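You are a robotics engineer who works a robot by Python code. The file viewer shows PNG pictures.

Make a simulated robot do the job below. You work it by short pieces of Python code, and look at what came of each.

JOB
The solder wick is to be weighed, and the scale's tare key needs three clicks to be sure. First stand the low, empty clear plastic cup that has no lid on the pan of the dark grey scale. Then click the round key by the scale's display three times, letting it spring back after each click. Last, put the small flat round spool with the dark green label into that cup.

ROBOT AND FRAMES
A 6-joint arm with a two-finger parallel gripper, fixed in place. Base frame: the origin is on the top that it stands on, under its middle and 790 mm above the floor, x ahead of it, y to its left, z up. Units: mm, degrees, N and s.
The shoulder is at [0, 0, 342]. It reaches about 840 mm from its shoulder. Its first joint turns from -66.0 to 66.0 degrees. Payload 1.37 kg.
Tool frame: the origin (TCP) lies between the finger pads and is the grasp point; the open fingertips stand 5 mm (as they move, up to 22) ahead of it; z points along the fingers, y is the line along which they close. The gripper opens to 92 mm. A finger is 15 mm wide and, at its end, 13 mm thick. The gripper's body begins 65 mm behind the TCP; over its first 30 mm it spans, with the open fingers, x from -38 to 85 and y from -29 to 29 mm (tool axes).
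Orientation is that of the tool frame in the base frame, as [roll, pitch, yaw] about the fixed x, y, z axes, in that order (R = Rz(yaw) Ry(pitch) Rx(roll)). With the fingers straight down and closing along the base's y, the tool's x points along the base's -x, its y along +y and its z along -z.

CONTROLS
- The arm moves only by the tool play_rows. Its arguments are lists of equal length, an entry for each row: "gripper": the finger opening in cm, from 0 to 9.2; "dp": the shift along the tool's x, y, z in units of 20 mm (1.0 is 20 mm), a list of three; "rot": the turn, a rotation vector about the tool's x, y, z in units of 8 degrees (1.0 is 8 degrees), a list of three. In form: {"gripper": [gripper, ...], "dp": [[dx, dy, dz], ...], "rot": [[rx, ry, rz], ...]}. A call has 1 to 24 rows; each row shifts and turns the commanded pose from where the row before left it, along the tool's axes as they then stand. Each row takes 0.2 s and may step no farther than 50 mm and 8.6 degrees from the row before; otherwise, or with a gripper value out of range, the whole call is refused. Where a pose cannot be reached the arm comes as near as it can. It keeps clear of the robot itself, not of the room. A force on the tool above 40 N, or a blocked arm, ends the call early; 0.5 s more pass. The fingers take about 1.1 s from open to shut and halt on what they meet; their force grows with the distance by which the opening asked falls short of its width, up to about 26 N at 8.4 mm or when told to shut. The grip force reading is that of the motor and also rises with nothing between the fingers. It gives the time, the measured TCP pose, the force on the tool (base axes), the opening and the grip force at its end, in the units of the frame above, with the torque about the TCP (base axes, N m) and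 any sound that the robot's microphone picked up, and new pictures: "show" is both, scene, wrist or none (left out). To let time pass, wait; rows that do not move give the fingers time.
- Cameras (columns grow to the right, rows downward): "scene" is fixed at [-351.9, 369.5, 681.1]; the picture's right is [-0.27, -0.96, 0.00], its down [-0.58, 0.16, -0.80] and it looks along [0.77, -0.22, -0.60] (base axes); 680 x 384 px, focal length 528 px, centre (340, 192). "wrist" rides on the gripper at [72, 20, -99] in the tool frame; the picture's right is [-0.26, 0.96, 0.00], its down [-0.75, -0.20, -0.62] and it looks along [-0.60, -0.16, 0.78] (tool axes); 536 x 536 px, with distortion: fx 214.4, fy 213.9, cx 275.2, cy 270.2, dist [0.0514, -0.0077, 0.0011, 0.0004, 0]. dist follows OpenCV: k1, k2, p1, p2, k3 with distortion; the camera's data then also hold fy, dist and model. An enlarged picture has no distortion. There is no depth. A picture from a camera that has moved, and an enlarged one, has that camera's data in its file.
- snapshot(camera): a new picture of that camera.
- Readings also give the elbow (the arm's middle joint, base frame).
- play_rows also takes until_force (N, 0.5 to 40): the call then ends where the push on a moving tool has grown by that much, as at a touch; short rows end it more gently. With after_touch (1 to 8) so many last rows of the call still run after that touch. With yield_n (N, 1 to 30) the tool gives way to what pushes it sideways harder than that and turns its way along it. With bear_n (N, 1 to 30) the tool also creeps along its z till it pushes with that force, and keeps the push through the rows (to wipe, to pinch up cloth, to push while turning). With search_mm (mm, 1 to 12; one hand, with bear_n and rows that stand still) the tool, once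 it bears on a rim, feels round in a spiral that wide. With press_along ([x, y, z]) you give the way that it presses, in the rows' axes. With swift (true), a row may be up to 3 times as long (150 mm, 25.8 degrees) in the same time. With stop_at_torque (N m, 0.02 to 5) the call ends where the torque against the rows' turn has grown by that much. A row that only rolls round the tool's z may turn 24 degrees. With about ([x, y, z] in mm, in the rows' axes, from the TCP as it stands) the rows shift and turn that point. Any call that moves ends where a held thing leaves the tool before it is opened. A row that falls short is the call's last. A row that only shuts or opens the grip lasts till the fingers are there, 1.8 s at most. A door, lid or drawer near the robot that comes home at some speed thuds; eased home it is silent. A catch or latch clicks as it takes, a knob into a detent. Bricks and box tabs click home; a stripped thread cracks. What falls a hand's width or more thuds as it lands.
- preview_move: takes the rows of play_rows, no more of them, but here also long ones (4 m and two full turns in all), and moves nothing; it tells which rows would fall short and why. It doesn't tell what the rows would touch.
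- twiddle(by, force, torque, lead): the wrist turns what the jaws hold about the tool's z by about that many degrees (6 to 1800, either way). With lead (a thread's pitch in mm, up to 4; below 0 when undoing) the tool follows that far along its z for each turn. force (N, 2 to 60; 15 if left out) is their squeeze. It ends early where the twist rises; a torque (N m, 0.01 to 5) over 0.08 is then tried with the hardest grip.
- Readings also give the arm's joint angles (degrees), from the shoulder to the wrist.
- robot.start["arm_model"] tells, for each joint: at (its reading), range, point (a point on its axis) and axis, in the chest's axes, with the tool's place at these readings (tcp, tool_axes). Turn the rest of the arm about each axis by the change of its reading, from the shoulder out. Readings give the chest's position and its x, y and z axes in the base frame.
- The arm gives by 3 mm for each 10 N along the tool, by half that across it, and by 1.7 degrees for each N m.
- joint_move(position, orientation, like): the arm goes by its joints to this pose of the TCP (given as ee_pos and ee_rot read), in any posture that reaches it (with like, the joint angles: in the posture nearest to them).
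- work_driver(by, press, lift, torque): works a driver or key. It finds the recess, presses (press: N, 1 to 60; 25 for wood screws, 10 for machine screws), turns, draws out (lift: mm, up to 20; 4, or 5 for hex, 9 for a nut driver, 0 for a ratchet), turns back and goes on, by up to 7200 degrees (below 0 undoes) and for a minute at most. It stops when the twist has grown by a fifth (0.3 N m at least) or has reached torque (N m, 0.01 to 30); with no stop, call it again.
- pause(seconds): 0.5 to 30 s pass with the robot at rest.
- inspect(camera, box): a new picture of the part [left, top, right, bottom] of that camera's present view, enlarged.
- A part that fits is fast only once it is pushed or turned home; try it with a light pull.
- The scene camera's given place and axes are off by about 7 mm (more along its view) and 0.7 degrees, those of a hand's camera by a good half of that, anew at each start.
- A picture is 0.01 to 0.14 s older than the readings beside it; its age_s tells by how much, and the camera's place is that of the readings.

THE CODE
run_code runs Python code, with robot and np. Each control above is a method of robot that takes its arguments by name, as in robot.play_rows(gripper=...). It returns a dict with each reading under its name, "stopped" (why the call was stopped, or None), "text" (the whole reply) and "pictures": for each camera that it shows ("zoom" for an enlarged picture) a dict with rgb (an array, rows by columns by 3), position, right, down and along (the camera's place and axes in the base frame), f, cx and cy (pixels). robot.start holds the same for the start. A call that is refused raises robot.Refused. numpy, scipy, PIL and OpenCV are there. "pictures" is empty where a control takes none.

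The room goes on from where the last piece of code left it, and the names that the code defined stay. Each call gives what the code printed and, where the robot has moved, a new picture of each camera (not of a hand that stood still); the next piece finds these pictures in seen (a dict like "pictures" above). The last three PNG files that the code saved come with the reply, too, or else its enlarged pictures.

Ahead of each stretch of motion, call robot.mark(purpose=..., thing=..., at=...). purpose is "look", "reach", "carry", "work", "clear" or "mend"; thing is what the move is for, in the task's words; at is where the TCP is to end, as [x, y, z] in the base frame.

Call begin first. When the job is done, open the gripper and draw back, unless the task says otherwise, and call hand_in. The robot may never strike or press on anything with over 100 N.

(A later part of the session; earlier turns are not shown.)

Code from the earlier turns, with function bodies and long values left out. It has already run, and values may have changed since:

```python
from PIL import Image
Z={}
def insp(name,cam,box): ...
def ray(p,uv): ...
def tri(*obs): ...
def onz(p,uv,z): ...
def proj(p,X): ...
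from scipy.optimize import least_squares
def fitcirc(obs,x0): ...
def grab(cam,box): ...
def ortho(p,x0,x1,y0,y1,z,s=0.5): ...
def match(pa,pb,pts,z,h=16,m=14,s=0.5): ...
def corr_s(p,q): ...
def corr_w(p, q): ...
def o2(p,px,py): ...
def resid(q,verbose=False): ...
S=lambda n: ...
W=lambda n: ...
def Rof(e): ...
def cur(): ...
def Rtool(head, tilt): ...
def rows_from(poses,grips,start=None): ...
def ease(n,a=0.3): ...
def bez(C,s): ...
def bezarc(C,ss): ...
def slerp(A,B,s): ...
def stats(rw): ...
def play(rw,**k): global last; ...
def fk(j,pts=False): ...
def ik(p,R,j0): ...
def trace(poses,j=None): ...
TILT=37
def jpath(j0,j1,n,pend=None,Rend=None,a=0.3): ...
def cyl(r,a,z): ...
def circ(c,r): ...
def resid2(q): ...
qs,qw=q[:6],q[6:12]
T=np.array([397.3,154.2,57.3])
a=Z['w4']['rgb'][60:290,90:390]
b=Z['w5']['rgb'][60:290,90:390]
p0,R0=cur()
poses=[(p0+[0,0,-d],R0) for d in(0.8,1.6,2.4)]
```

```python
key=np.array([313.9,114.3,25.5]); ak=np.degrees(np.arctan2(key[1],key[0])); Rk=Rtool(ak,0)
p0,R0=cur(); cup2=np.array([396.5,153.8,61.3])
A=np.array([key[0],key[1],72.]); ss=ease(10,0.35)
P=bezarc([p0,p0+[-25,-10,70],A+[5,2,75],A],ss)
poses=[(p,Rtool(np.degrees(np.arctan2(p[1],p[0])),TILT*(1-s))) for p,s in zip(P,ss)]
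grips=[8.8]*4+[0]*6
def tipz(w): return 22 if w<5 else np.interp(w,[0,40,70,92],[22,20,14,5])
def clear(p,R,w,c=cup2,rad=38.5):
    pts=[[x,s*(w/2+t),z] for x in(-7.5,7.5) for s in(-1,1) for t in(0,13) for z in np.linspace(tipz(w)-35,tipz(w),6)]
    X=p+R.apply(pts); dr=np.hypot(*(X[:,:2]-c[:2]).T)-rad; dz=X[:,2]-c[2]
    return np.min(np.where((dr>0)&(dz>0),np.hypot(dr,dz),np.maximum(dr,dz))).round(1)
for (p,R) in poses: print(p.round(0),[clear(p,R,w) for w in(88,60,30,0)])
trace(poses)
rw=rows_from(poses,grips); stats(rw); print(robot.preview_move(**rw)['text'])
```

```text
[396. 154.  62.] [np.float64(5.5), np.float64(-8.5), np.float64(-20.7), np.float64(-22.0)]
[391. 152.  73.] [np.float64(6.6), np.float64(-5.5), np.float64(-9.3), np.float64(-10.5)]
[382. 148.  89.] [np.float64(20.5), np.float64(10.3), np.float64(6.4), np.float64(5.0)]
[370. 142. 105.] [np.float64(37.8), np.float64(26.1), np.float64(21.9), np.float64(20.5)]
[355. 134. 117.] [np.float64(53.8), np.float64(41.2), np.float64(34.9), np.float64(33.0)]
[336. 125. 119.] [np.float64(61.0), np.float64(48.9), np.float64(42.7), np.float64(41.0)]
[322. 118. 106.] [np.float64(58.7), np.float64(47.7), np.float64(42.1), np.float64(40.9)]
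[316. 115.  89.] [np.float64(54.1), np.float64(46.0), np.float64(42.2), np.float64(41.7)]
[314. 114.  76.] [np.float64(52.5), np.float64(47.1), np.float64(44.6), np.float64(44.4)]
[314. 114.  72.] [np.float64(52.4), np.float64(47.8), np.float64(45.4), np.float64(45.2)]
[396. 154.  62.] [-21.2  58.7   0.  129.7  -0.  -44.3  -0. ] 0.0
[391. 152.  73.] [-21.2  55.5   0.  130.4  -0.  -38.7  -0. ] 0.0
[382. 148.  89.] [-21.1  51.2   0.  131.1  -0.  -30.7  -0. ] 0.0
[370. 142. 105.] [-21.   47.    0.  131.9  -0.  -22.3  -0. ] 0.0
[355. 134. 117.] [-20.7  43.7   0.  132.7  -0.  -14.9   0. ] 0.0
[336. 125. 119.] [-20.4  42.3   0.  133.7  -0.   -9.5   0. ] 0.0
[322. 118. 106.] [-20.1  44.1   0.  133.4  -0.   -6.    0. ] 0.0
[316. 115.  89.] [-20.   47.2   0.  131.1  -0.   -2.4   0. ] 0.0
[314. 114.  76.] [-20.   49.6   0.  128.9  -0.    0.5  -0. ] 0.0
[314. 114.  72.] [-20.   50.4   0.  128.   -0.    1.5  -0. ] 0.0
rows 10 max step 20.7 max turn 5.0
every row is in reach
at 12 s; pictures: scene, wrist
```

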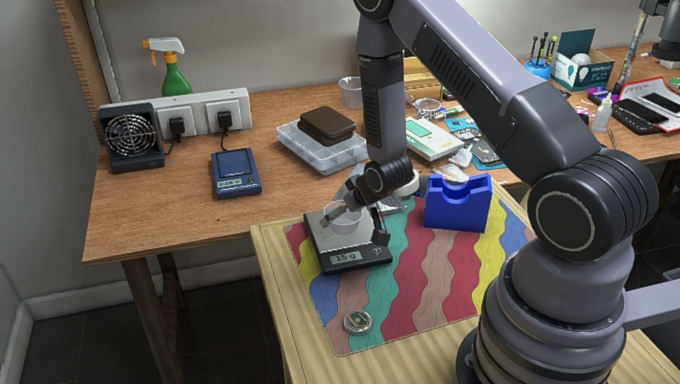

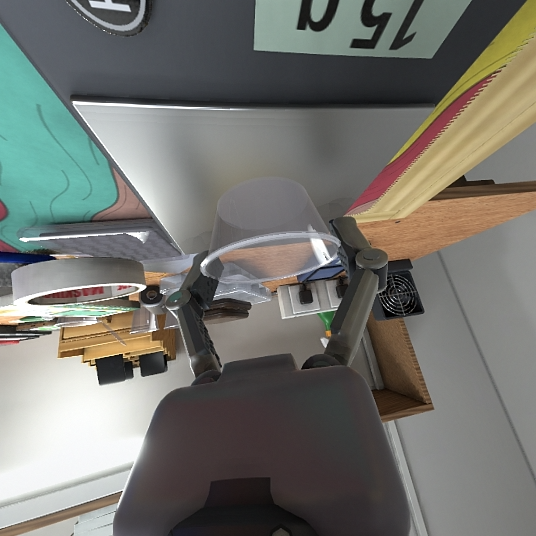

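```python
KT=12; Rk=Rtool(ak,KT); tipc=np.array([5,0,22.])
K=key-Rk.apply(tipc); A=K+[0,0,20]; print(K,A)
p0,R0=cur(); ss=ease(10,0.35)
P=bezarc([p0,p0+[-25,-10,70],A+[5,2,70],A],ss)
poses=[(p,Rtool(np.degrees(np.arctan2(p[1],p[0])),TILT+(KT-TILT)*s)) for p,s in zip(P,ss)]
grips=[8.8]*3+[0]*7
print([(clear(p,R,88),clear(p,R,0)) for p,R in poses]); trace(poses[-2:])
robot.mark(purpose='clear',thing='low, empty clear plastic cup',at=p0.round(1).tolist())
r=play(dict(gripper=[8.8],dp=[[0,0,0]],rot=[[0,0,0]]))
if r['grip_width']>85:
    grips=[8.8]*4+[0]*6
    rw=rows_from(poses,grips); stats(rw)
    robot.mark(purpose='reach',thing="round key by the scale's display",at=A.round(1).tolist())
    r=play(rw)
    insp('w7','wrist',[190,130,370,310]); insp('s7','scene',[300,190,420,290])
```

```text
[314.2  114.41  48.06] [314.2  114.41  68.06]
[(np.float64(5.5), np.float64(-22.0)), (np.float64(6.4), np.float64(-10.8)), (np.float64(19.5), np.float64(4.4)), (np.float64(35.8), np.float64(19.0)), (np.float64(50.4), np.float64(29.6)), (np.float64(57.6), np.float64(37.2)), (np.float64(55.5), np.float64(36.1)), (np.float64(51.9), np.float64(37.2)), (np.float64(50.8), np.float64(39.8)), (np.float64(50.8), np.float64(40.5))]
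[315. 115.  72.] [-20.   50.8   0.  136.4  -0.  -19.9  -0. ] 0.0
[314. 114.  68.] [-20.   51.5   0.  135.8  -0.  -19.4  -0. ] 0.0
clock: 12.7
ee_pos: [397.8, 154.3, 57.2]
ee_rot: [179.5, 37.0, -159.1]
contact_force: [0.2, 0.5, -0.1]
mean force: [0.26, 0.01, 0.19]
wrist_torque: [0.01, 0.01, 0.01]
grip_width: 88.1
grasp_force: 0.0
joint angles: [-21.1, 60.0, 0.0, 129.3, -0.4, -46.4, 0.4]
elbow: [305.6, 115.1, 496.9]
joints allow a turn about the tool's z of: [170.0, -170.0]
chest position: [0.2, 0.2, 341.9]
chest axes: [[1.0, 0.0, 0.0], [0.0, 1.0, 0.0], [0.0, 0.0, 1.0]]
rows 10 max step 20.2 max turn 3.4
clock: 15.2
ee_pos: [316.0, 115.5, 68.1]
ee_rot: [-179.7, 12.0, -159.9]
contact_force: [0.4, 0.1, 0.6]
wrist_torque: [0.0, 0.01, 0.0]
grip_width: 0.2
grasp_force: 21.0
joint angles: [-20.2, 51.6, 0.0, 135.6, 0.7, -19.1, -0.6]
elbow: [281.2, 102.2, 538.8]
joints allow a turn about the tool's z of: [170.0, -170.0]
chest position: [0.2, 0.2, 341.9]
chest axes: [[1.0, 0.0, 0.0], [0.0, 1.0, 0.0], [0.0, 0.0, 1.0]]
w7 (536, 536, 3) {'position': array([224.4, 102.1, 148.5]), 'right': array([-0.09,  0.99,  0.05]), 'down': array([0.64, 0.02, 0.77]), 'along': array([ 0.76,  0.1 , -0.64]), 'f': 645.2, 'cx': 254.0, 'cy': 415.7, 'age_s': 0.035}
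s7 (384, 680, 3) {'position': array([-351.9,  369.5,  681.1]), 'right': array([-0.27, -0.96,  0.  ]), 'down': array([-0.58,  0.16, -0.8 ]), 'along': array([ 0.77, -0.22, -0.6 ]), 'f': 2025.7, 'cx': 263.2, 'cy': 7.7, 'age_s': 0.033}
at 15 s; pictures: scene, wrist, w7.png, s7.png
```

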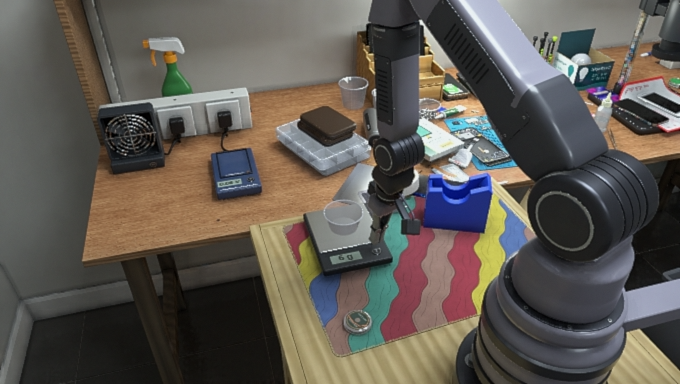

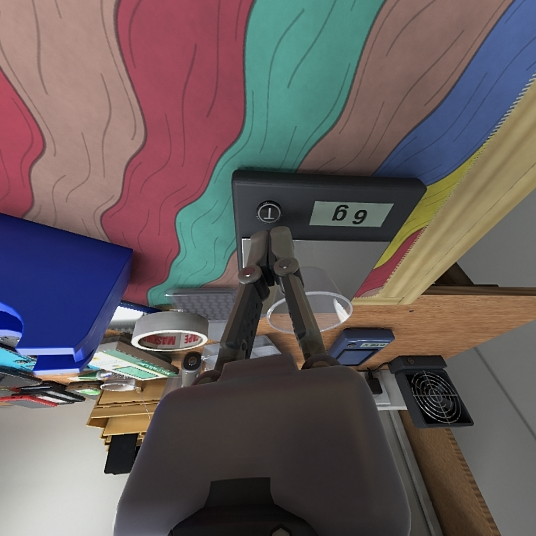

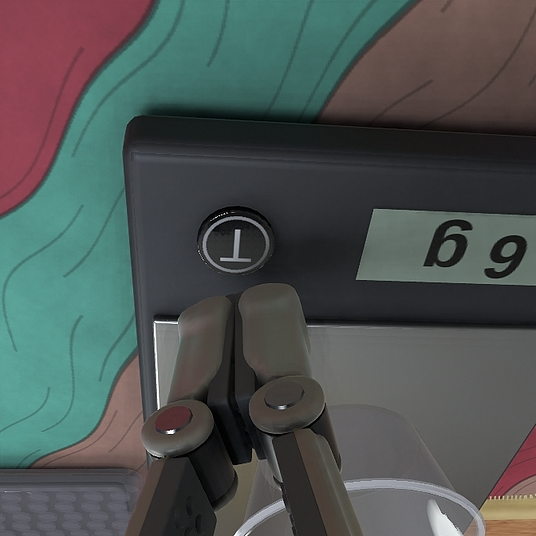

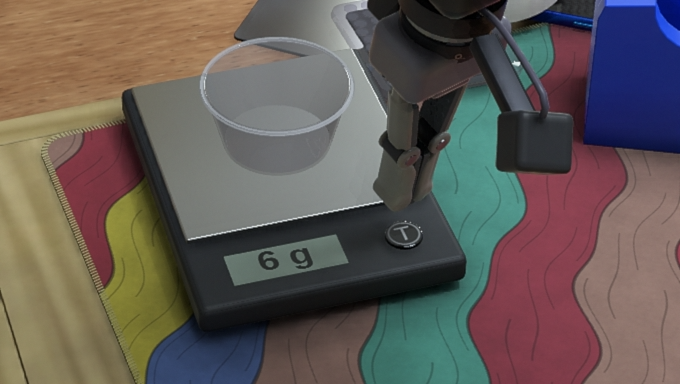

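```python
insp('w7k','wrist',[240,190,300,250])
p,R=cur()
def wcam(n,p,R):
    # wrist picture with the camera's place taken from the TCP reading
    d=dict(Z[n]); d['position']=p+R.apply(camoff); return corr_w(d,qw)
camoff=Rof(robot.start['ee_rot']).inv().apply(robot.start['pictures']['wrist']['position']-np.array(robot.start['ee_pos'])); print(camoff, R.inv().apply(Z['w7']['position']-p))
for c in (W('w7'),wcam('w7',p,R)):
    print(tri((c,(235,245)),(W('w_scale'),(122,214))),tri((c,(235,245)),(S('s_scale'),(441.5,233))),onz(c,(235,245),26))
    print('tip',proj(c,p+R.apply([[7.5,0,22],[7.5,0,20],[5,0,22]])))
print('tip scene',proj(S('s7'),p+R.apply([[7.5,0,22],[7.5,13,22],[7.5,-13,22],[-7.5,13,22]])))
```

```text
w7k (536, 536, 3) {'position': array([224.4, 102.1, 148.5]), 'right': array([-0.09,  0.99,  0.05]), 'down': array([0.64, 0.02, 0.77]), 'along': array([ 0.76,  0.1 , -0.64]), 'f': 1919.7, 'cx': 314.4, 'cy': 716.4, 'age_s': 0.035}
[ 72.17  18.93 -98.6 ] [ 71.93  18.38 -97.58]
(array([314.3, 114. ,  23.7]), [0.3, 0.3]) (array([314.3, 113.9,  24.3]), [0.1, 0.1]) [312.97 113.76  26.  ]
tip [[240.95 302.48]
 [240.77 307.28]
 [244.34 312.69]]
(array([314. , 114.4,  24.2]), [0.2, 0.2]) (array([313.7, 114.2,  25. ]), [0.0, 0.0]) [313.04 114.18  26.  ]
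tip [[238.88 301.68]
 [238.67 306.43]
 [242.27 311.82]]
tip scene [[404.3  201.79]
 [382.54 212.95]
 [425.78 190.77]
 [363.17 190.88]]
at 15 s; pictures: w7k.png
```

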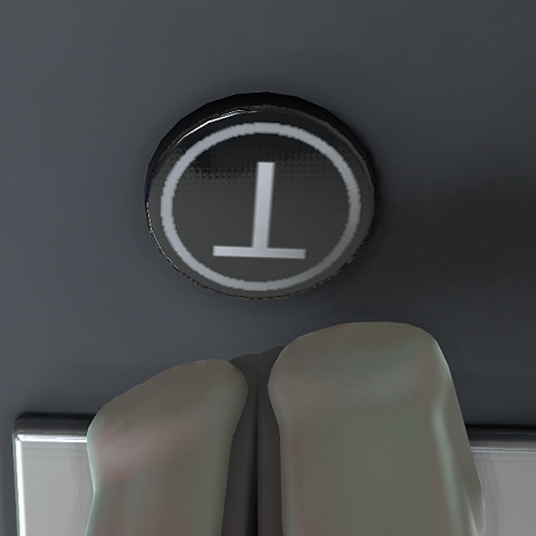

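```python
key=np.array([314,114.2,25.]); K=key-Rk.apply([7.5,0,22]); print(K)
def down_rows(steps,R,g=0):
    return dict(gripper=[g]*len(steps),dp=[(R.inv().apply([0,0,-s])/20).tolist() for s in steps],rot=[[0,0,0]]*len(steps))
robot.mark(purpose='work',thing="round key by the scale's display",at=(K-[0,0,2]).round(1).tolist())
r=play(down_rows([5,5,4,3]+[1.2]*8+[-5,-4],cur()[1]),until_force=5,after_touch=2)
insp('s8','scene',[300,190,420,290]); insp('w8k','wrist',[220,170,380,290])
```

```text
[316.6  115.15  48.08]
clock: 18.5
ee_pos: [313.5, 114.6, 53.2]
ee_rot: [-179.7, 12.1, -159.9]
contact_force: [-0.7, -1.0, 0.2]
wrist_torque: [0.03, 0.01, -0.04]
grip_width: 0.2
grasp_force: 20.8
joint angles: [-20.2, 54.3, 0.0, 134.9, 0.6, -21.2, -0.5]
elbow: [291.2, 108.0, 527.3]
joints allow a turn about the tool's z of: [170.0, -170.0]
a touch in row 11; it went on from row 13
chest position: [0.2, 0.2, 341.9]
chest axes: [[1.0, 0.0, 0.0], [0.0, 1.0, 0.0], [0.0, 0.0, 1.0]]
heard: click
s8 (384, 680, 3) {'position': array([-351.9,  369.5,  681.1]), 'right': array([-0.27, -0.96,  0.  ]), 'down': array([-0.58,  0.16, -0.8 ]), 'along': array([ 0.77, -0.22, -0.6 ]), 'f': 2025.7, 'cx': 263.2, 'cy': 7.7, 'age_s': 0.045}
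w8k (536, 536, 3) {'position': array([222.4, 101.5, 135.4]), 'right': array([-0.09,  0.99,  0.05]), 'down': array([0.64, 0.02, 0.77]), 'along': array([ 0.76,  0.1 , -0.64]), 'f': 725.0, 'cx': 185.8, 'cy': 402.5, 'age_s': 0.047}
at 19 s; pictures: scene, wrist, s8.png, w8k.png
```

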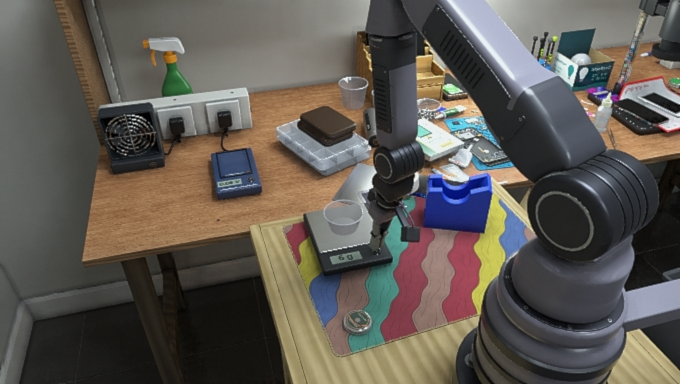

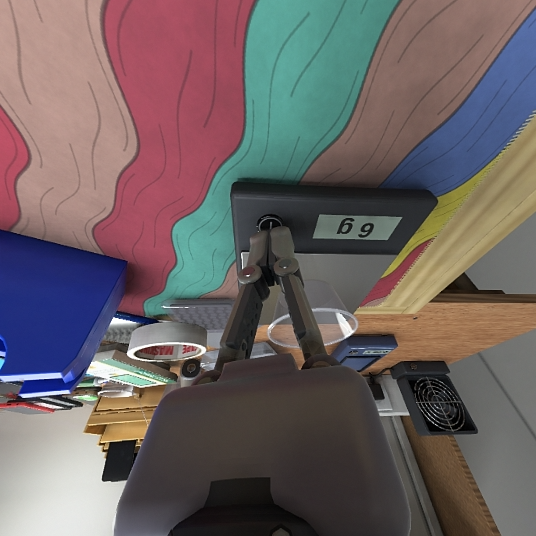

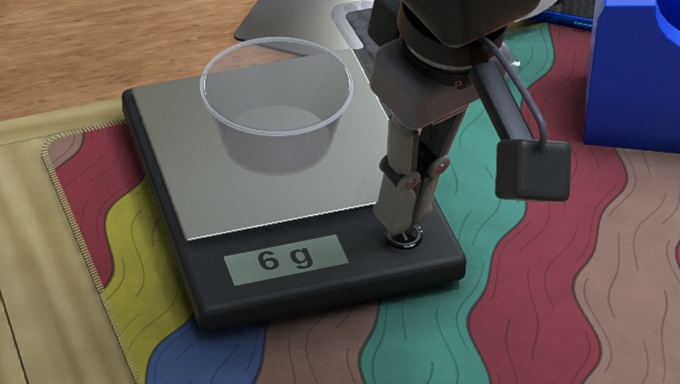

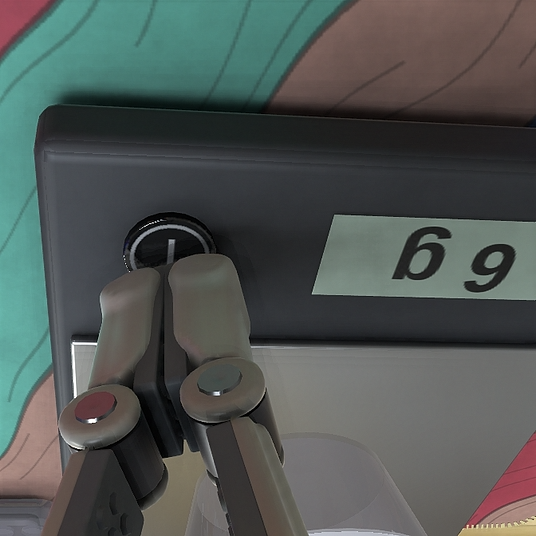

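```python
robot.mark(purpose='work',thing="round key by the scale's display",at=(K-[0,0,2]).round(1).tolist())
r=play(down_rows([2.5]+[1.2]*8+[-5,-4],cur()[1]),until_force=5,after_touch=2)
insp('s9','scene',[300,190,420,290]); insp('w9k','wrist',[220,170,380,290])
```

```text
clock: 21.4
ee_pos: [313.3, 114.7, 53.2]
ee_rot: [-179.7, 12.1, -159.9]
contact_force: [-0.1, -0.5, 0.5]
wrist_torque: [0.02, 0.0, -0.01]
grip_width: 0.2
grasp_force: 21.0
joint angles: [-20.2, 54.3, 0.0, 134.9, 0.6, -21.2, -0.5]
elbow: [291.2, 108.0, 527.3]
joints allow a turn about the tool's z of: [170.0, -170.0]
a touch in row 9; it went on from row 10
chest position: [0.2, 0.2, 341.9]
chest axes: [[1.0, 0.0, 0.0], [0.0, 1.0, 0.0], [0.0, 0.0, 1.0]]
heard: click
s9 (384, 680, 3) {'position': array([-351.9,  369.5,  681.1]), 'right': array([-0.27, -0.96,  0.  ]), 'down': array([-0.58,  0.16, -0.8 ]), 'along': array([ 0.77, -0.22, -0.6 ]), 'f': 2025.7, 'cx': 263.2, 'cy': 7.7, 'age_s': 0.041}
w9k (536, 536, 3) {'position': array([222.1, 101.6, 135.4]), 'right': array([-0.09,  0.99,  0.05]), 'down': array([0.64, 0.02, 0.77]), 'along': array([ 0.76,  0.1 , -0.64]), 'f': 725.0, 'cx': 185.8, 'cy': 402.5, 'age_s': 0.043}
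at 21 s; pictures: scene, wrist, s9.png, w9k.png
```

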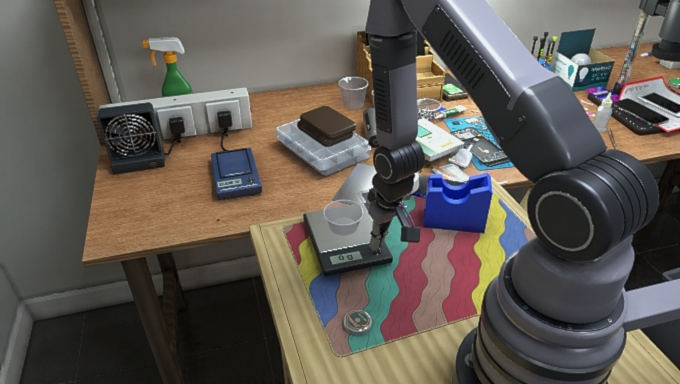

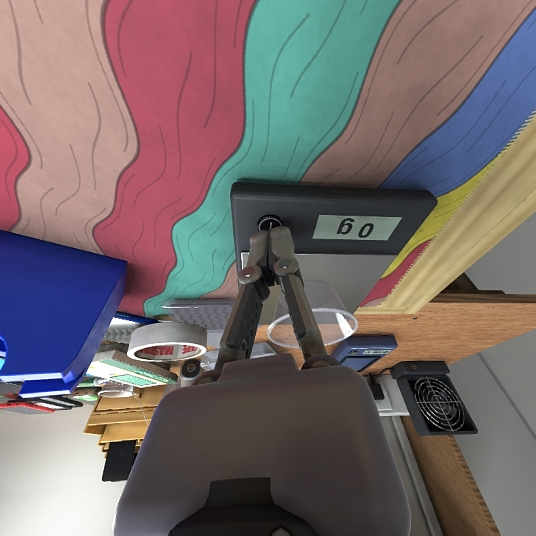

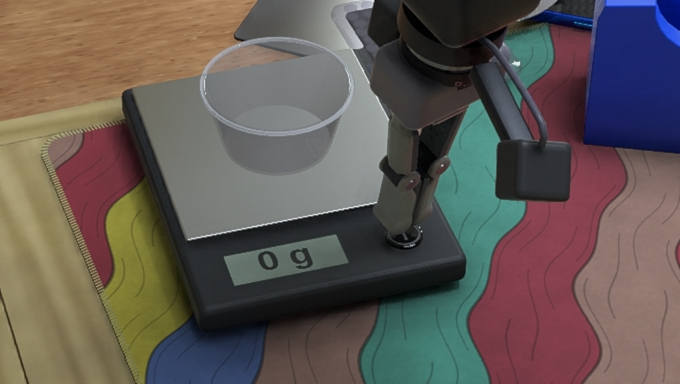

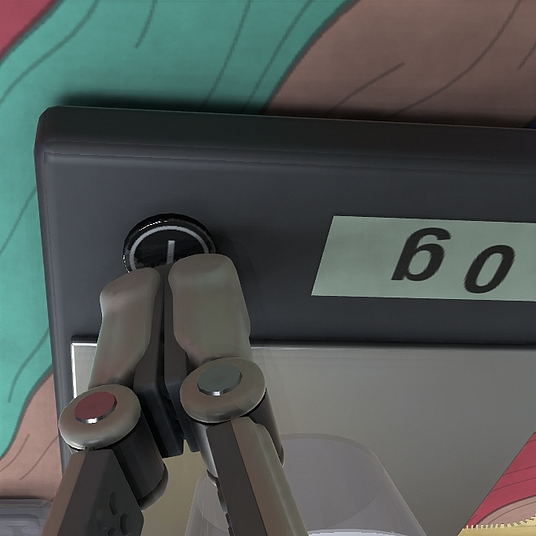

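```python
robot.mark(purpose='work',thing="round key by the scale's display",at=(K-[0,0,2]).round(1).tolist())
r=play(down_rows([2.5]+[1.2]*9+[-5,-6],cur()[1]),until_force=5,after_touch=2)
insp('s10','scene',[300,190,420,290]); insp('w10k','wrist',[220,170,380,290]); insp('s10sp','scene',[325,295,390,345])
```

```text
clock: 24.4
ee_pos: [313.8, 114.9, 56.9]
ee_rot: [-179.7, 12.0, -159.9]
contact_force: [-0.7, 0.3, -0.6]
wrist_torque: [0.0, 0.03, 0.0]
grip_width: 0.2
grasp_force: 21.4
joint angles: [-20.2, 53.9, 0.0, 135.1, 0.6, -21.0, -0.5]
elbow: [288.7, 106.2, 528.9]
joints allow a turn about the tool's z of: [170.0, -170.0]
a touch in row 9; it went on from row 11
chest position: [0.2, 0.2, 341.9]
chest axes: [[1.0, 0.0, 0.0], [0.0, 1.0, 0.0], [0.0, 0.0, 1.0]]
heard: click
s10 (384, 680, 3) {'position': array([-351.9,  369.5,  681.1]), 'right': array([-0.27, -0.96,  0.  ]), 'down': array([-0.58,  0.16, -0.8 ]), 'along': array([ 0.77, -0.22, -0.6 ]), 'f': 2025.7, 'cx': 263.2, 'cy': 7.7, 'age_s': 0.037}
w10k (536, 536, 3) {'position': array([220.6, 102.7, 137.2]), 'right': array([-0.09,  0.99,  0.05]), 'down': array([0.64, 0.02, 0.77]), 'along': array([ 0.76,  0.1 , -0.64]), 'f': 725.0, 'cx': 185.8, 'cy': 402.5, 'age_s': 0.039}
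s10sp (384, 680, 3) {'position': array([-351.9,  369.5,  681.1]), 'right': array([-0.27, -0.96,  0.  ]), 'down': array([-0.58,  0.16, -0.8 ]), 'along': array([ 0.77, -0.22, -0.6 ]), 'f': 4051.3, 'cx': 205.6, 'cy': -791.0, 'age_s': 0.037}
at 24 s; pictures: scene, wrist, s10.png, w10k.png, s10sp.png
```

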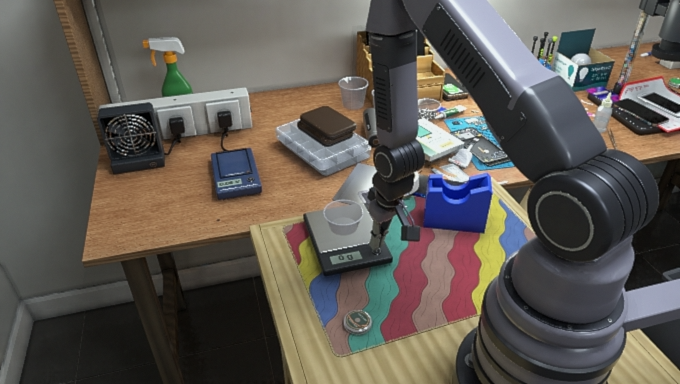

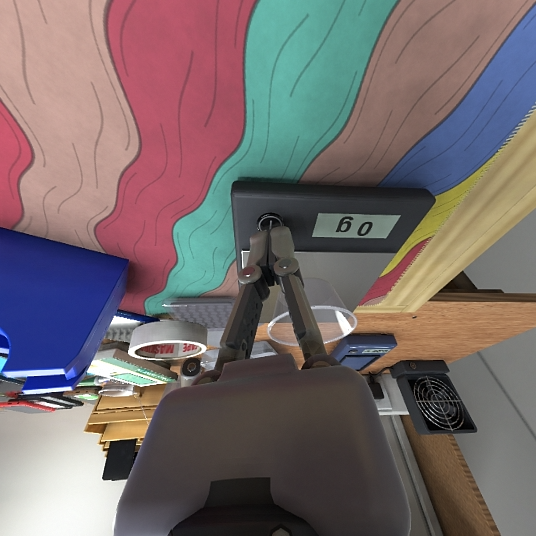

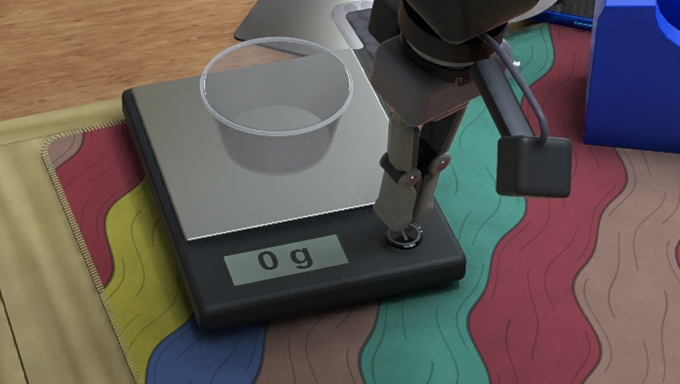

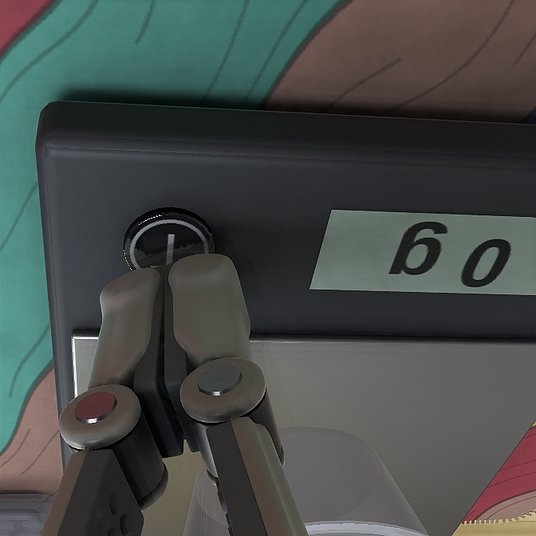

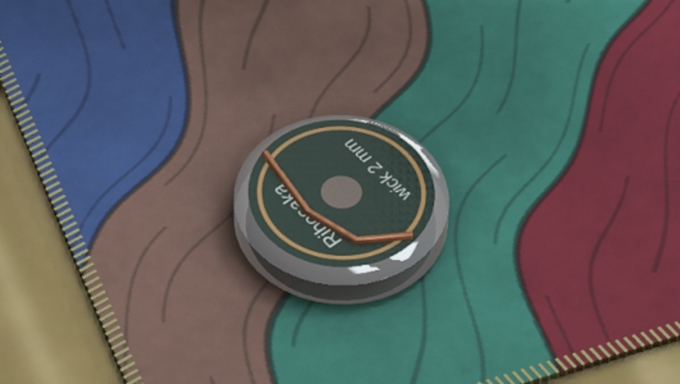

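```python
sp=np.array([181.2,191.2,11.8]); asp=np.degrees(np.arctan2(sp[1],sp[0])); Rs=Rtool(asp,0)
p0,R0=cur(); A=np.array([sp[0],sp[1],58.]); ss=ease(9,0.35)
P=bezarc([p0,p0+[-12,14,50],A+[18,-6,50],A],ss)
poses=[(p,Rtool(np.degrees(np.arctan2(p[1],p[0])),KT*(1-s))) for p,s in zip(P,ss)]
grips=[0,6.4]+[6.4]*7
print([(clear(p,R,64)) for p,R in poses]); trace(poses+[(np.r_[sp[:2],22],Rs)])
rw=rows_from(poses,grips); stats(rw); print(robot.preview_move(**rows_from(poses+[(np.r_[sp[:2],22],Rs)],6.4))['text'])
```

```text
[np.float64(47.8), np.float64(52.9), np.float64(62.6), np.float64(75.8), np.float64(91.7), np.float64(109.6), np.float64(126.7), np.float64(136.9), np.float64(139.4)]
[312. 117.  63.] [-20.5  52.5   0.  135.5  -0.  -19.5  -0. ] 0.0
[302. 124.  77.] [-22.3  49.6   0.  136.8  -0.  -16.8  -0. ] 0.0
[284. 136.  88.] [-25.6  47.1   0.  138.7  -0.  -14.5  -0. ] 0.0
[261. 150.  94.] [-29.8  45.8   0.  140.6   0.  -13.2  -0. ] 0.0
[238. 163.  94.] [-34.4  45.6   0.  142.    0.  -12.7  -0. ] 0.0
[214. 175.  89.] [-39.3  46.7   0.  142.8   0.  -12.8   0. ] 0.0
[195. 185.  77.] [-43.6  49.2   0.  142.7   0.  -13.5   0. ] 0.0
[184. 190.  64.] [-46.   52.    0.  142.    0.  -14.4   0. ] 0.0
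[181. 191.  58.] [-46.6  53.2   0.  141.5   0.  -14.7   0. ] 0.0
[181. 191.  22.] [-46.6  60.5   0.  138.7   0.  -19.2   0. ] 0.0
rows 9 max step 26.9 max turn 5.2
every row is in reach
at 24 s; pictures: scene, wrist
```

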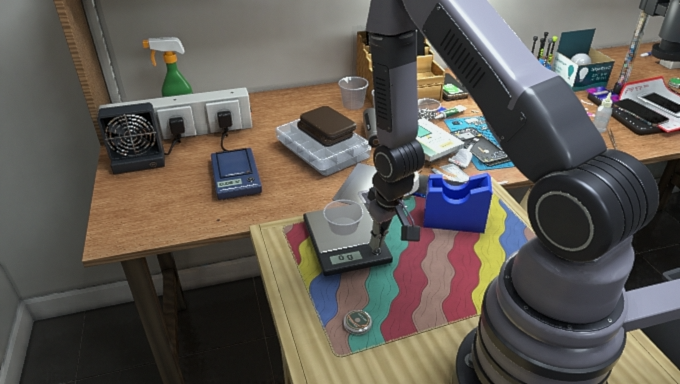

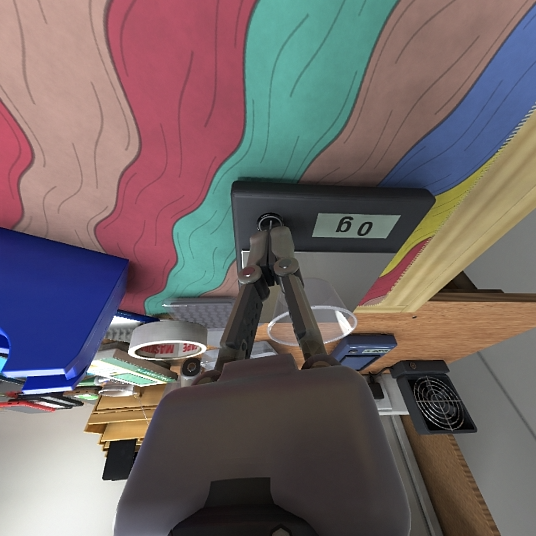

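```python
robot.mark(purpose='reach',thing='small flat round spool with the dark green label',at=[181.2,191.2,22.5])
r=play(rw)
insp('w11','wrist',[190,140,370,320]); insp('s11','scene',[310,255,410,350]); insp('s11c','scene',[310,190,380,245])
```

```text
clock: 26.8
ee_pos: [180.8, 190.8, 57.8]
ee_rot: [-179.8, 0.1, -133.7]
contact_force: [-0.7, -0.1, 0.0]
wrist_torque: [-0.02, 0.01, -0.04]
grip_width: 64.3
grasp_force: 0.1
joint angles: [-46.6, 53.4, 0.0, 141.6, 0.4, -15.1, 0.0]
elbow: [210.1, 224.4, 530.4]
joints allow a turn about the tool's z of: [170.0, -170.0]
chest position: [0.2, 0.2, 341.9]
chest axes: [[1.0, 0.0, 0.0], [0.0, 1.0, 0.0], [0.0, 0.0, 1.0]]
w11 (536, 536, 3) {'position': array([118. , 152.3, 156.4]), 'right': array([-0.51,  0.86, -0.  ]), 'down': array([0.67, 0.4 , 0.63]), 'along': array([ 0.54,  0.32, -0.78]), 'f': 644.9, 'cx': 253.9, 'cy': 386.4, 'age_s': 0.036}
s11 (384, 680, 3) {'position': array([-351.9,  369.5,  681.1]), 'right': array([-0.27, -0.96,  0.  ]), 'down': array([-0.58,  0.16, -0.8 ]), 'along': array([ 0.77, -0.22, -0.6 ]), 'f': 2132.3, 'cx': 259.2, 'cy': -254.7, 'age_s': 0.034}
s11c (384, 680, 3) {'position': array([-351.9,  369.5,  681.1]), 'right': array([-0.27, -0.96,  0.  ]), 'down': array([-0.58,  0.16, -0.8 ]), 'along': array([ 0.77, -0.22, -0.6 ]), 'f': 3683.0, 'cx': 305.1, 'cy': 14.0, 'age_s': 0.034}
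at 27 s; pictures: scene, wrist, w11.png, s11.png, s11c.png
```

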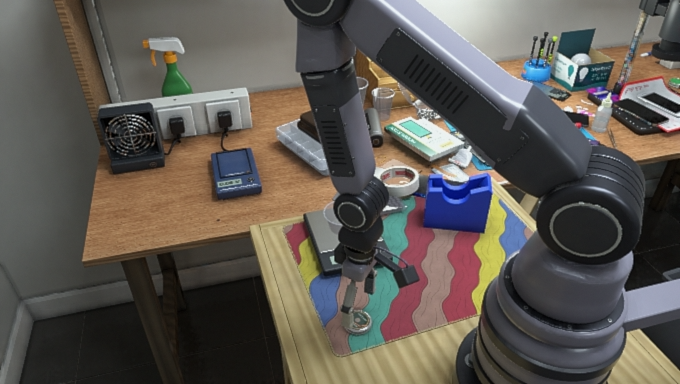

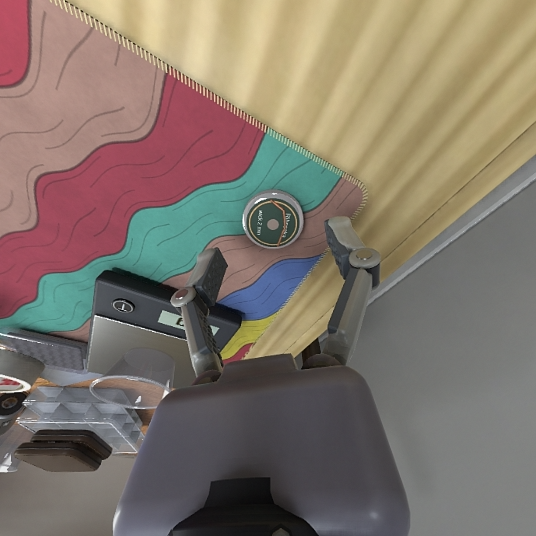

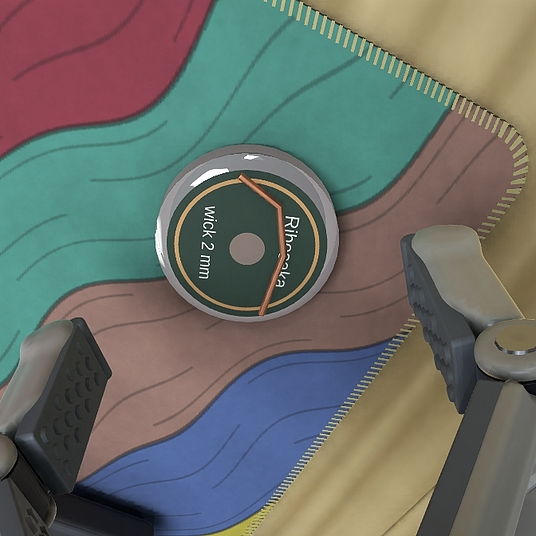

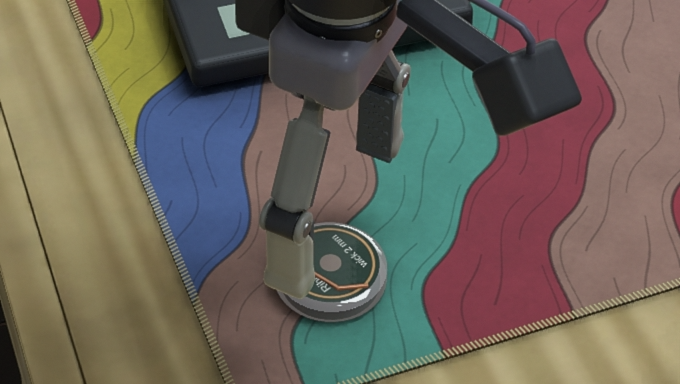

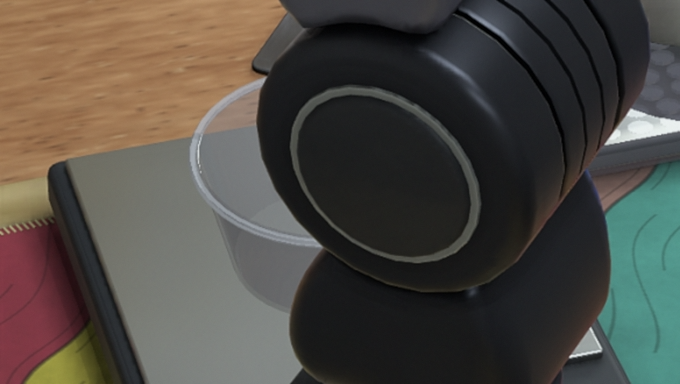

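```python
p,R=cur()
for c in (W('w11'),wcam('w11',p,R)):
    print(tri((c,(246,248)),(W('w_spool'),(248,273))),tri((c,(246,248)),(S('s_spool'),(341,192))),onz(c,(246,248),11.8))
    print('width',np.linalg.norm(onz(c,(154,238),8)-onz(c,(339,230),8)))
c=wcam('w11',p,R)
def f(x):
    hg,zt_,hw=x; r=[]
    for y,xx,uv in((-1,1,(80,319)),(-1,-1,(110,374)),(1,1,(400,238)),(1,-1,(410,300))):
        r+=list(proj(c,p+R.apply([xx*hw,y*hg,zt_]))[0]-uv)
    return r
s=least_squares(f,[32,15,7.5]);print(s.x,s.fun)
for z in (1.6,3):
    print('mat',onz(c,(452,110),z),onz(S('s_spool'),(0,0),z)*0)
print('cup',fitcirc([(S('s10'),[(202,90),(222,55),(280,39),(335,55),(352,85),(335,115),(275,134),(222,120)]),
   (wcam('w7',np.array([316.0,115.5,68.1]),Rof([-179.7,12.0,-159.9])),[(240,530),(280,498),(370,482),(440,493),(480,522)])],[396,154,61,37]))
print([onz(S('s10'),uv,61.3).round(1) for uv in [(202,90),(352,85),(280,39),(275,134)]])
```

```text
(array([181.8, 190.8,  12.3]), [0.8, 0.8]) (array([183.3, 190.8,   9.6]), [0.4, 0.4]) [182.7  190.53  11.8 ]
width 45.88880738857038
(array([181.5, 190.4,  11. ]), [0.4, 0.4]) (array([182.6, 190.6,   9.7]), [0.2, 0.2]) [181.51 190.    11.8 ]
width 45.828834635533035
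[33.82 17.6   7.53] [ 6.02 -0.45  4.8  -1.62  5.2   0.08  4.81  2.13]
mat [132.39 215.71   1.6 ] [0. 0. 0.]
mat [132.25 215.16   3.  ] [0. 0. 0.]
cup (array([396.4, 152.6,  59.4,  37.2]), array([-0.3, -0.6,  0.3,  0.7, -0.3, -1.1, -0.1,  0.3, -0.7,  1.4,  0.2, -0.5,  0.8]))
[array([400.7, 189.4,  61.3]), array([384.2, 117.8,  61.3]), array([429.5, 141.4,  61.3]), array([358.8, 164.4,  61.3])]
at 27 s; pictures: none, as the robot has not moved
```

```python
p0,R0=cur(); T=np.array([182.,190.6,24.2])
poses=[(p0+(T-p0)*s,R0) for s in ease(4,0.5)]
robot.mark(purpose='reach',thing='small flat round spool with the dark green label',at=T.tolist())
r=play(rows_from(poses,[6.4,6.0,5.8,5.8]))
insp('w12a','wrist',[190,160,380,340])
if np.linalg.norm(r['contact_force'])<3 and np.linalg.norm(np.array(r['ee_pos'])-T)<3:
    r=play(dict(gripper=[3.9,3.9],dp=[[0,0,0]]*2,rot=[[0,0,0]]*2))
    insp('w12','wrist',[190,160,380,340]); insp('s12','scene',[320,280,400,350])
```

```text
clock: 28.0
ee_pos: [182.1, 190.2, 23.5]
ee_rot: [179.7, 0.0, -133.9]
contact_force: [0.0, -0.9, 0.0]
wrist_torque: [0.01, 0.0, -0.05]
grip_width: 58.5
grasp_force: 0.1
joint angles: [-46.2, 60.1, 0.0, 138.7, -0.5, -18.8, 0.5]
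elbow: [226.8, 235.2, 495.1]
joints allow a turn about the tool's z of: [170.0, -170.0]
chest position: [0.2, 0.2, 341.9]
chest axes: [[1.0, 0.0, 0.0], [0.0, 1.0, 0.0], [0.0, 0.0, 1.0]]
w12a (536, 536, 3) {'position': array([119.6, 152.3, 123.4]), 'right': array([-0.52,  0.86,  0.  ]), 'down': array([0.67, 0.4 , 0.62]), 'along': array([ 0.53,  0.32, -0.78]), 'f': 610.9, 'cx': 240.9, 'cy': 324.6, 'age_s': 0.034}
clock: 29.2
ee_pos: [182.2, 190.3, 23.3]
ee_rot: [179.7, 0.0, -133.9]
contact_force: [-0.2, 0.4, -0.8]
mean force: [-0.08, -0.05, 0.4]
wrist_torque: [0.01, -0.04, 0.02]
grip_width: 43.2
grasp_force: 10.1
joint angles: [-46.2, 60.1, 0.0, 138.7, -0.6, -18.8, 0.5]
elbow: [226.8, 235.2, 495.1]
joints allow a turn about the tool's z of: [170.0, -170.0]
chest position: [0.2, 0.2, 341.9]
chest axes: [[1.0, 0.0, 0.0], [0.0, 1.0, 0.0], [0.0, 0.0, 1.0]]
w12 (536, 536, 3) {'position': array([119.6, 152.3, 123.3]), 'right': array([-0.52,  0.86,  0.  ]), 'down': array([0.67, 0.4 , 0.62]), 'along': array([ 0.53,  0.32, -0.78]), 'f': 610.9, 'cx': 240.9, 'cy': 324.6, 'age_s': 0.033}
s12 (384, 680, 3) {'position': array([-351.9,  369.5,  681.1]), 'right': array([-0.27, -0.96,  0.  ]), 'down': array([-0.58,  0.16, -0.8 ]), 'along': array([ 0.77, -0.22, -0.6 ]), 'f': 2893.8, 'cx': 230.3, 'cy': -482.7, 'age_s': 0.031}
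at 29 s; pictures: scene, wrist, w12a.png, w12.png, s12.png
```

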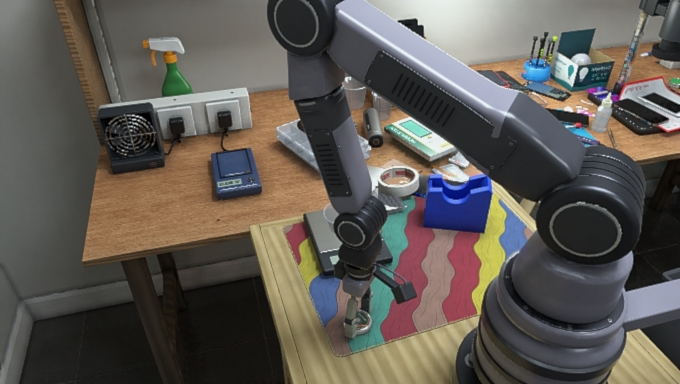

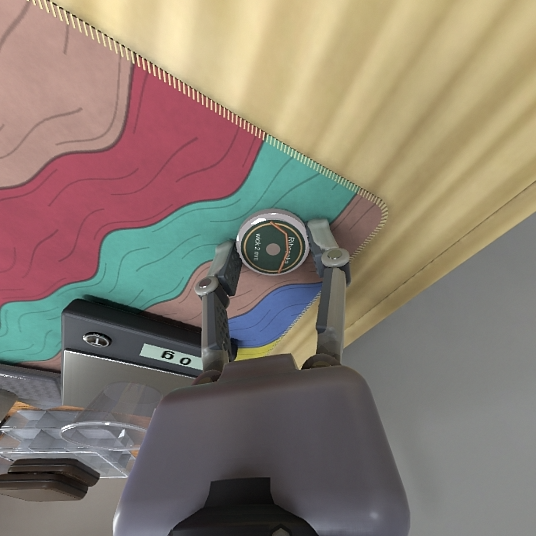

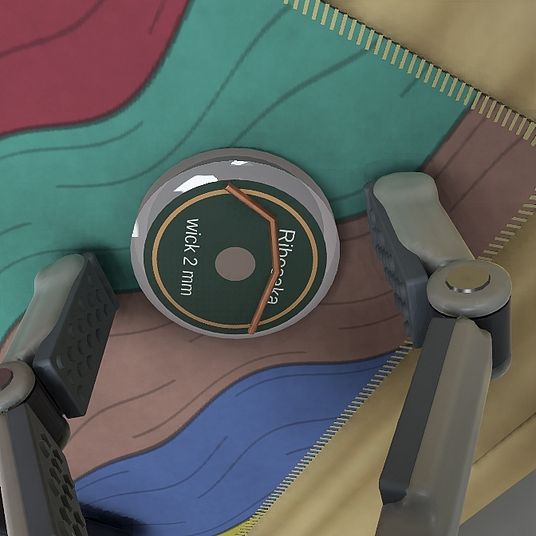

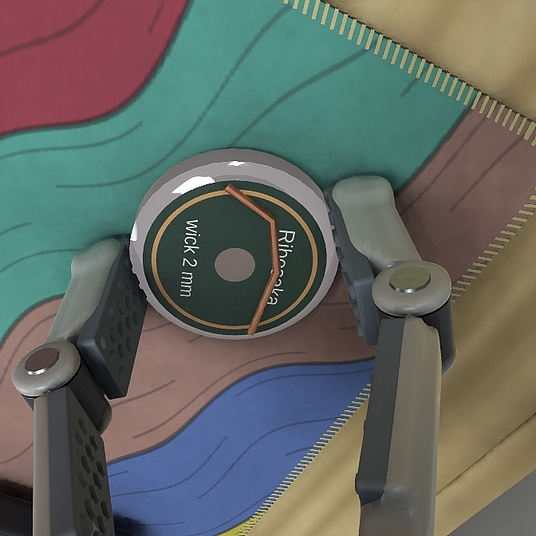

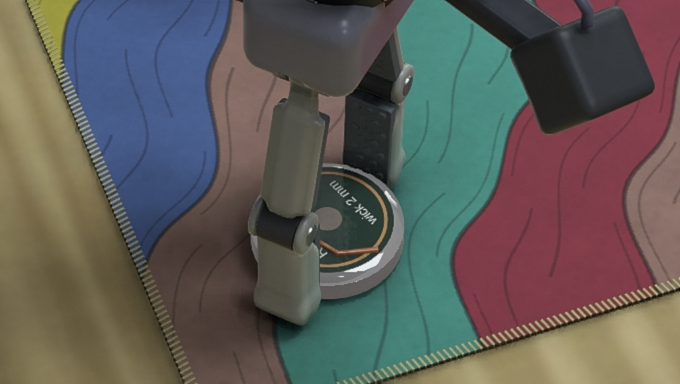

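```python
p0,R0=cur(); cup2=np.array([396.2,153.3,61.3]); A=np.array([cup2[0],cup2[1],97.]); ss=ease(12,0.33)
P=bezarc([p0,p0+[5,0,115],A+[-40,7,60],A],ss)
poses=[(p,Rtool(np.degrees(np.arctan2(p[1],p[0])),0)) for p in P]
print([clear(p,R,44) for p,R in poses]); trace(poses)
rw=rows_from(poses,3.9); stats(rw); pv=robot.preview_move(**rw)['text']; print(pv)
if pv.startswith('every row'):
    robot.mark(purpose='carry',thing='small flat round spool with the dark green label',at=[396.2,153.3,83.])
    r=play(rw)
    insp('w13','wrist',[190,160,380,340]); insp('s13','scene',[300,165,390,250])
```

```text
[np.float64(145.8), np.float64(142.8), np.float64(133.3), np.float64(116.1), np.float64(96.8), np.float64(77.9), np.float64(61.5), np.float64(50.4), np.float64(43.5), np.float64(32.5), np.float64(21.2), np.float64(16.5)]
[183. 190.  30.] [-46.2  59.    0.  139.3   0.  -18.3   0. ] 0.0
[186. 190.  47.] [-45.6  55.5   0.  140.3   0.  -15.8   0. ] 0.0
[196. 188.  70.] [-43.9  50.4   0.  140.7   0.  -11.1   0. ] 0.0
[214. 185.  94.] [-40.8  45.5   0.  139.5   0.   -5.    0. ] 0.0
[239. 181. 112.] [-37.1  42.2   0.  136.6  -0.    1.2   0. ] 0.0
[268. 176. 123.] [-33.3  40.7   0.  132.6  -0.    6.7   0. ] 0.0
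[298. 171. 129.] [-29.8  40.8   0.  127.8  -0.   11.4  -0. ] 0.0
[328. 165. 130.] [-26.7  42.1   0.  122.5  -0.   15.4  -0. ] 0.0
[357. 160. 124.] [-24.1  44.6   0.  117.   -0.   18.4  -0. ] 0.0
[380. 156. 113.] [-22.3  47.6   0.  112.3  -0.   20.1  -0. ] 0.0
[393. 154. 102.] [-21.4  50.    0.  109.5  -0.   20.5  -0. ] 0.0
[396. 153.  97.] [-21.1  50.9   0.  108.6  -0.   20.5  -0. ] 0.0
rows 12 max step 31.0 max turn 3.8
every row is in reach
clock: 31.9
ee_pos: [395.9, 154.3, 96.9]
ee_rot: [-179.8, 0.2, -158.6]
contact_force: [0.0, -0.2, -1.3]
wrist_torque: [0.0, 0.0, -0.02]
grip_width: 43.2
grasp_force: 9.7
joint angles: [-21.4, 50.9, 0.0, 108.6, -0.5, 20.2, 0.5]
elbow: [280.1, 110.2, 543.0]
joints allow a turn about the tool's z of: [170.0, -170.0]
chest position: [0.2, 0.2, 341.9]
chest axes: [[1.0, 0.0, 0.0], [0.0, 1.0, 0.0], [0.0, 0.0, 1.0]]
w13 (536, 536, 3) {'position': array([322.6, 146.5, 195.7]), 'right': array([-0.11,  0.99, -0.  ]), 'down': array([0.77, 0.09, 0.63]), 'along': array([ 0.63,  0.07, -0.78]), 'f': 610.9, 'cx': 240.9, 'cy': 324.6, 'age_s': 0.029}
s13 (384, 680, 3) {'position': array([-351.9,  369.5,  681.1]), 'right': array([-0.27, -0.96,  0.  ]), 'down': array([-0.58,  0.16, -0.8 ]), 'along': array([ 0.77, -0.22, -0.6 ]), 'f': 2383.1, 'cx': 317.4, 'cy': 122.0, 'age_s': 0.028}
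at 32 s; pictures: scene, wrist, w13.png, s13.png
```

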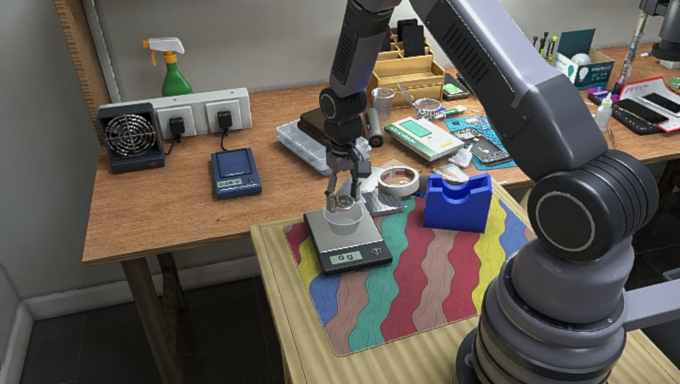

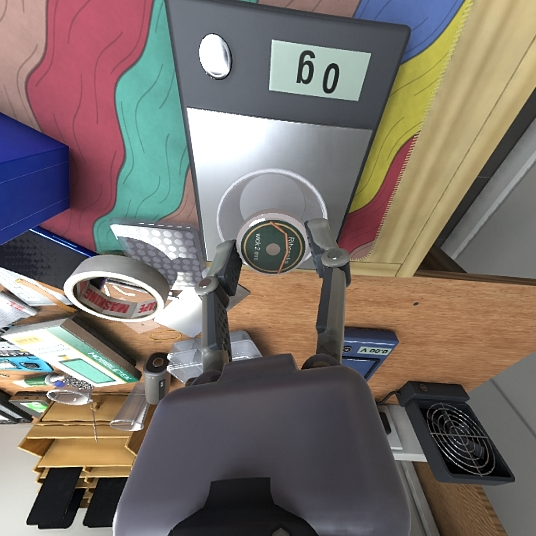

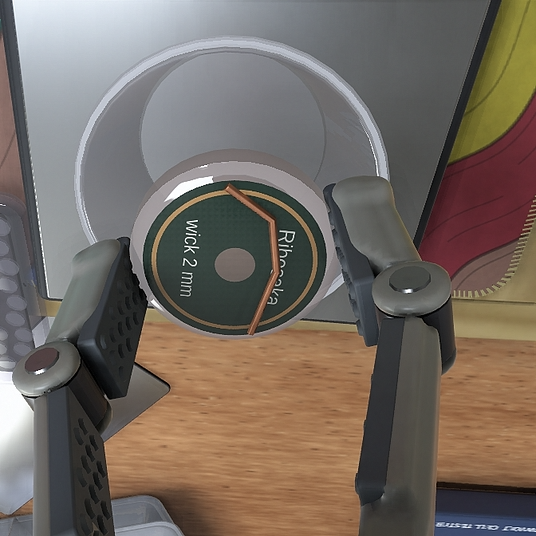

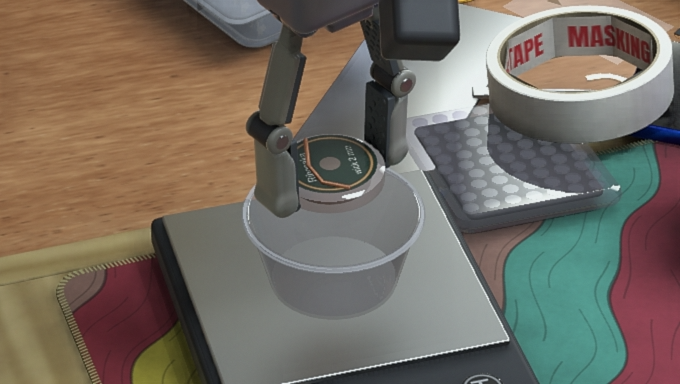

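```python
p,R=cur(); cw=wcam('w13',p,R); cs=S('s13')
rs=[(246,215),(262,245),(300,266),(340,269),(385,259),(415,234),(422,210),(410,184),(395,173)]
rwr=[(79,190),(92,122),(140,66),(230,42),(310,62),(365,112),(384,165),(88,232)]
cc,res=fitcirc([(cs,rs),(cw,rwr)],[396,154,61,37]); print('rim',cc,res)
sc=tri((cs,(330,163)),(cw,(233,265))); print('spool top',sc,R.inv().apply(sc[0]-p))
for uv in[(87,190),(230,49),(377,165),(98,125)]: print(np.hypot(*(onz(cw,uv,cc[2])[:2]-cc[:2])).round(1),end=' ')
print()
for uv in[(141,135),(230,52),(326,135)]: print(np.hypot(*(onz(cw,uv,26)[:2]-cc[:2])).round(1),end=' ')
print()
for uv in[(72,262),(391,183)]: print('finger outer',R.inv().apply(onz(cw,uv,p[2]-18)-p))
print('finger tip scene',[R.inv().apply(onz(cs,uv,p[2]-20)-p).round(1) for uv in[(256,197),(283,218),(299,210),(396,165),(408,155)]])
```

```text
rim [393.6 153.   62.3  36.8] [-0.1 -0.2  0.8 -0.  -0.1 -0.7 -0.3  0.3  0.2 -0.2  0.1  0.5  0.1  0.  -0.  -0.4  0.1]
spool top (array([394.8, 154. ,  86.9]), [0.6, 0.6]) [ 1.17  0.16 10.  ]
34.7 35.5 34.9 35.5 
26.7 24.9 26.1 
finger outer [  7.2  -36.51  18.1 ]
finger outer [ 7.26 35.17 17.85]
finger tip scene [array([-10.2,  30.3,  19.9]), array([ 7.6, 29.7, 19.9]), array([ 7.3, 21.5, 19.9]), array([  7.9, -28.6,  20.1]), array([  5.6, -36.9,  20.1])]
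at 32 s; pictures: none, as the robot has not moved
```

```python
p0,R0=cur(); T=p0+[-1.2,-1.0,-13.5]
poses=[(p0+(T-p0)*s,R0) for s in(0.35,0.7,0.9,1.0)]
robot.mark(purpose='carry',thing='small flat round spool with the dark green label',at=T.round(1).tolist())
r=play(rows_from(poses,3.9),until_force=2.5)
insp('w14','wrist',[190,160,380,340]); insp('s14','scene',[305,175,385,275])
```

```text
clock: 33.1
ee_pos: [394.5, 154.2, 84.2]
ee_rot: [-179.7, 0.3, -158.5]
contact_force: [-0.3, 0.7, -1.1]
wrist_torque: [-0.01, 0.0, -0.03]
grip_width: 43.2
grasp_force: 9.7
joint angles: [-21.4, 52.7, 0.0, 108.6, -0.6, 18.4, 0.5]
elbow: [283.1, 111.2, 533.6]
joints allow a turn about the tool's z of: [170.0, -170.0]
chest position: [0.2, 0.2, 341.9]
chest axes: [[1.0, 0.0, 0.0], [0.0, 1.0, 0.0], [0.0, 0.0, 1.0]]
w14 (536, 536, 3) {'position': array([320.9, 146. , 183.5]), 'right': array([-0.11,  0.99, -0.  ]), 'down': array([0.77, 0.09, 0.63]), 'along': array([ 0.63,  0.07, -0.78]), 'f': 610.9, 'cx': 240.9, 'cy': 324.6, 'age_s': 0.028}
s14 (384, 680, 3) {'position': array([-351.9,  369.5,  681.1]), 'right': array([-0.27, -0.96,  0.  ]), 'down': array([-0.58,  0.16, -0.8 ]), 'along': array([ 0.77, -0.22, -0.6 ]), 'f': 2025.7, 'cx': 320.8, 'cy': 65.3, 'age_s': 0.026}
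at 33 s; pictures: scene, wrist, w14.png, s14.png
```

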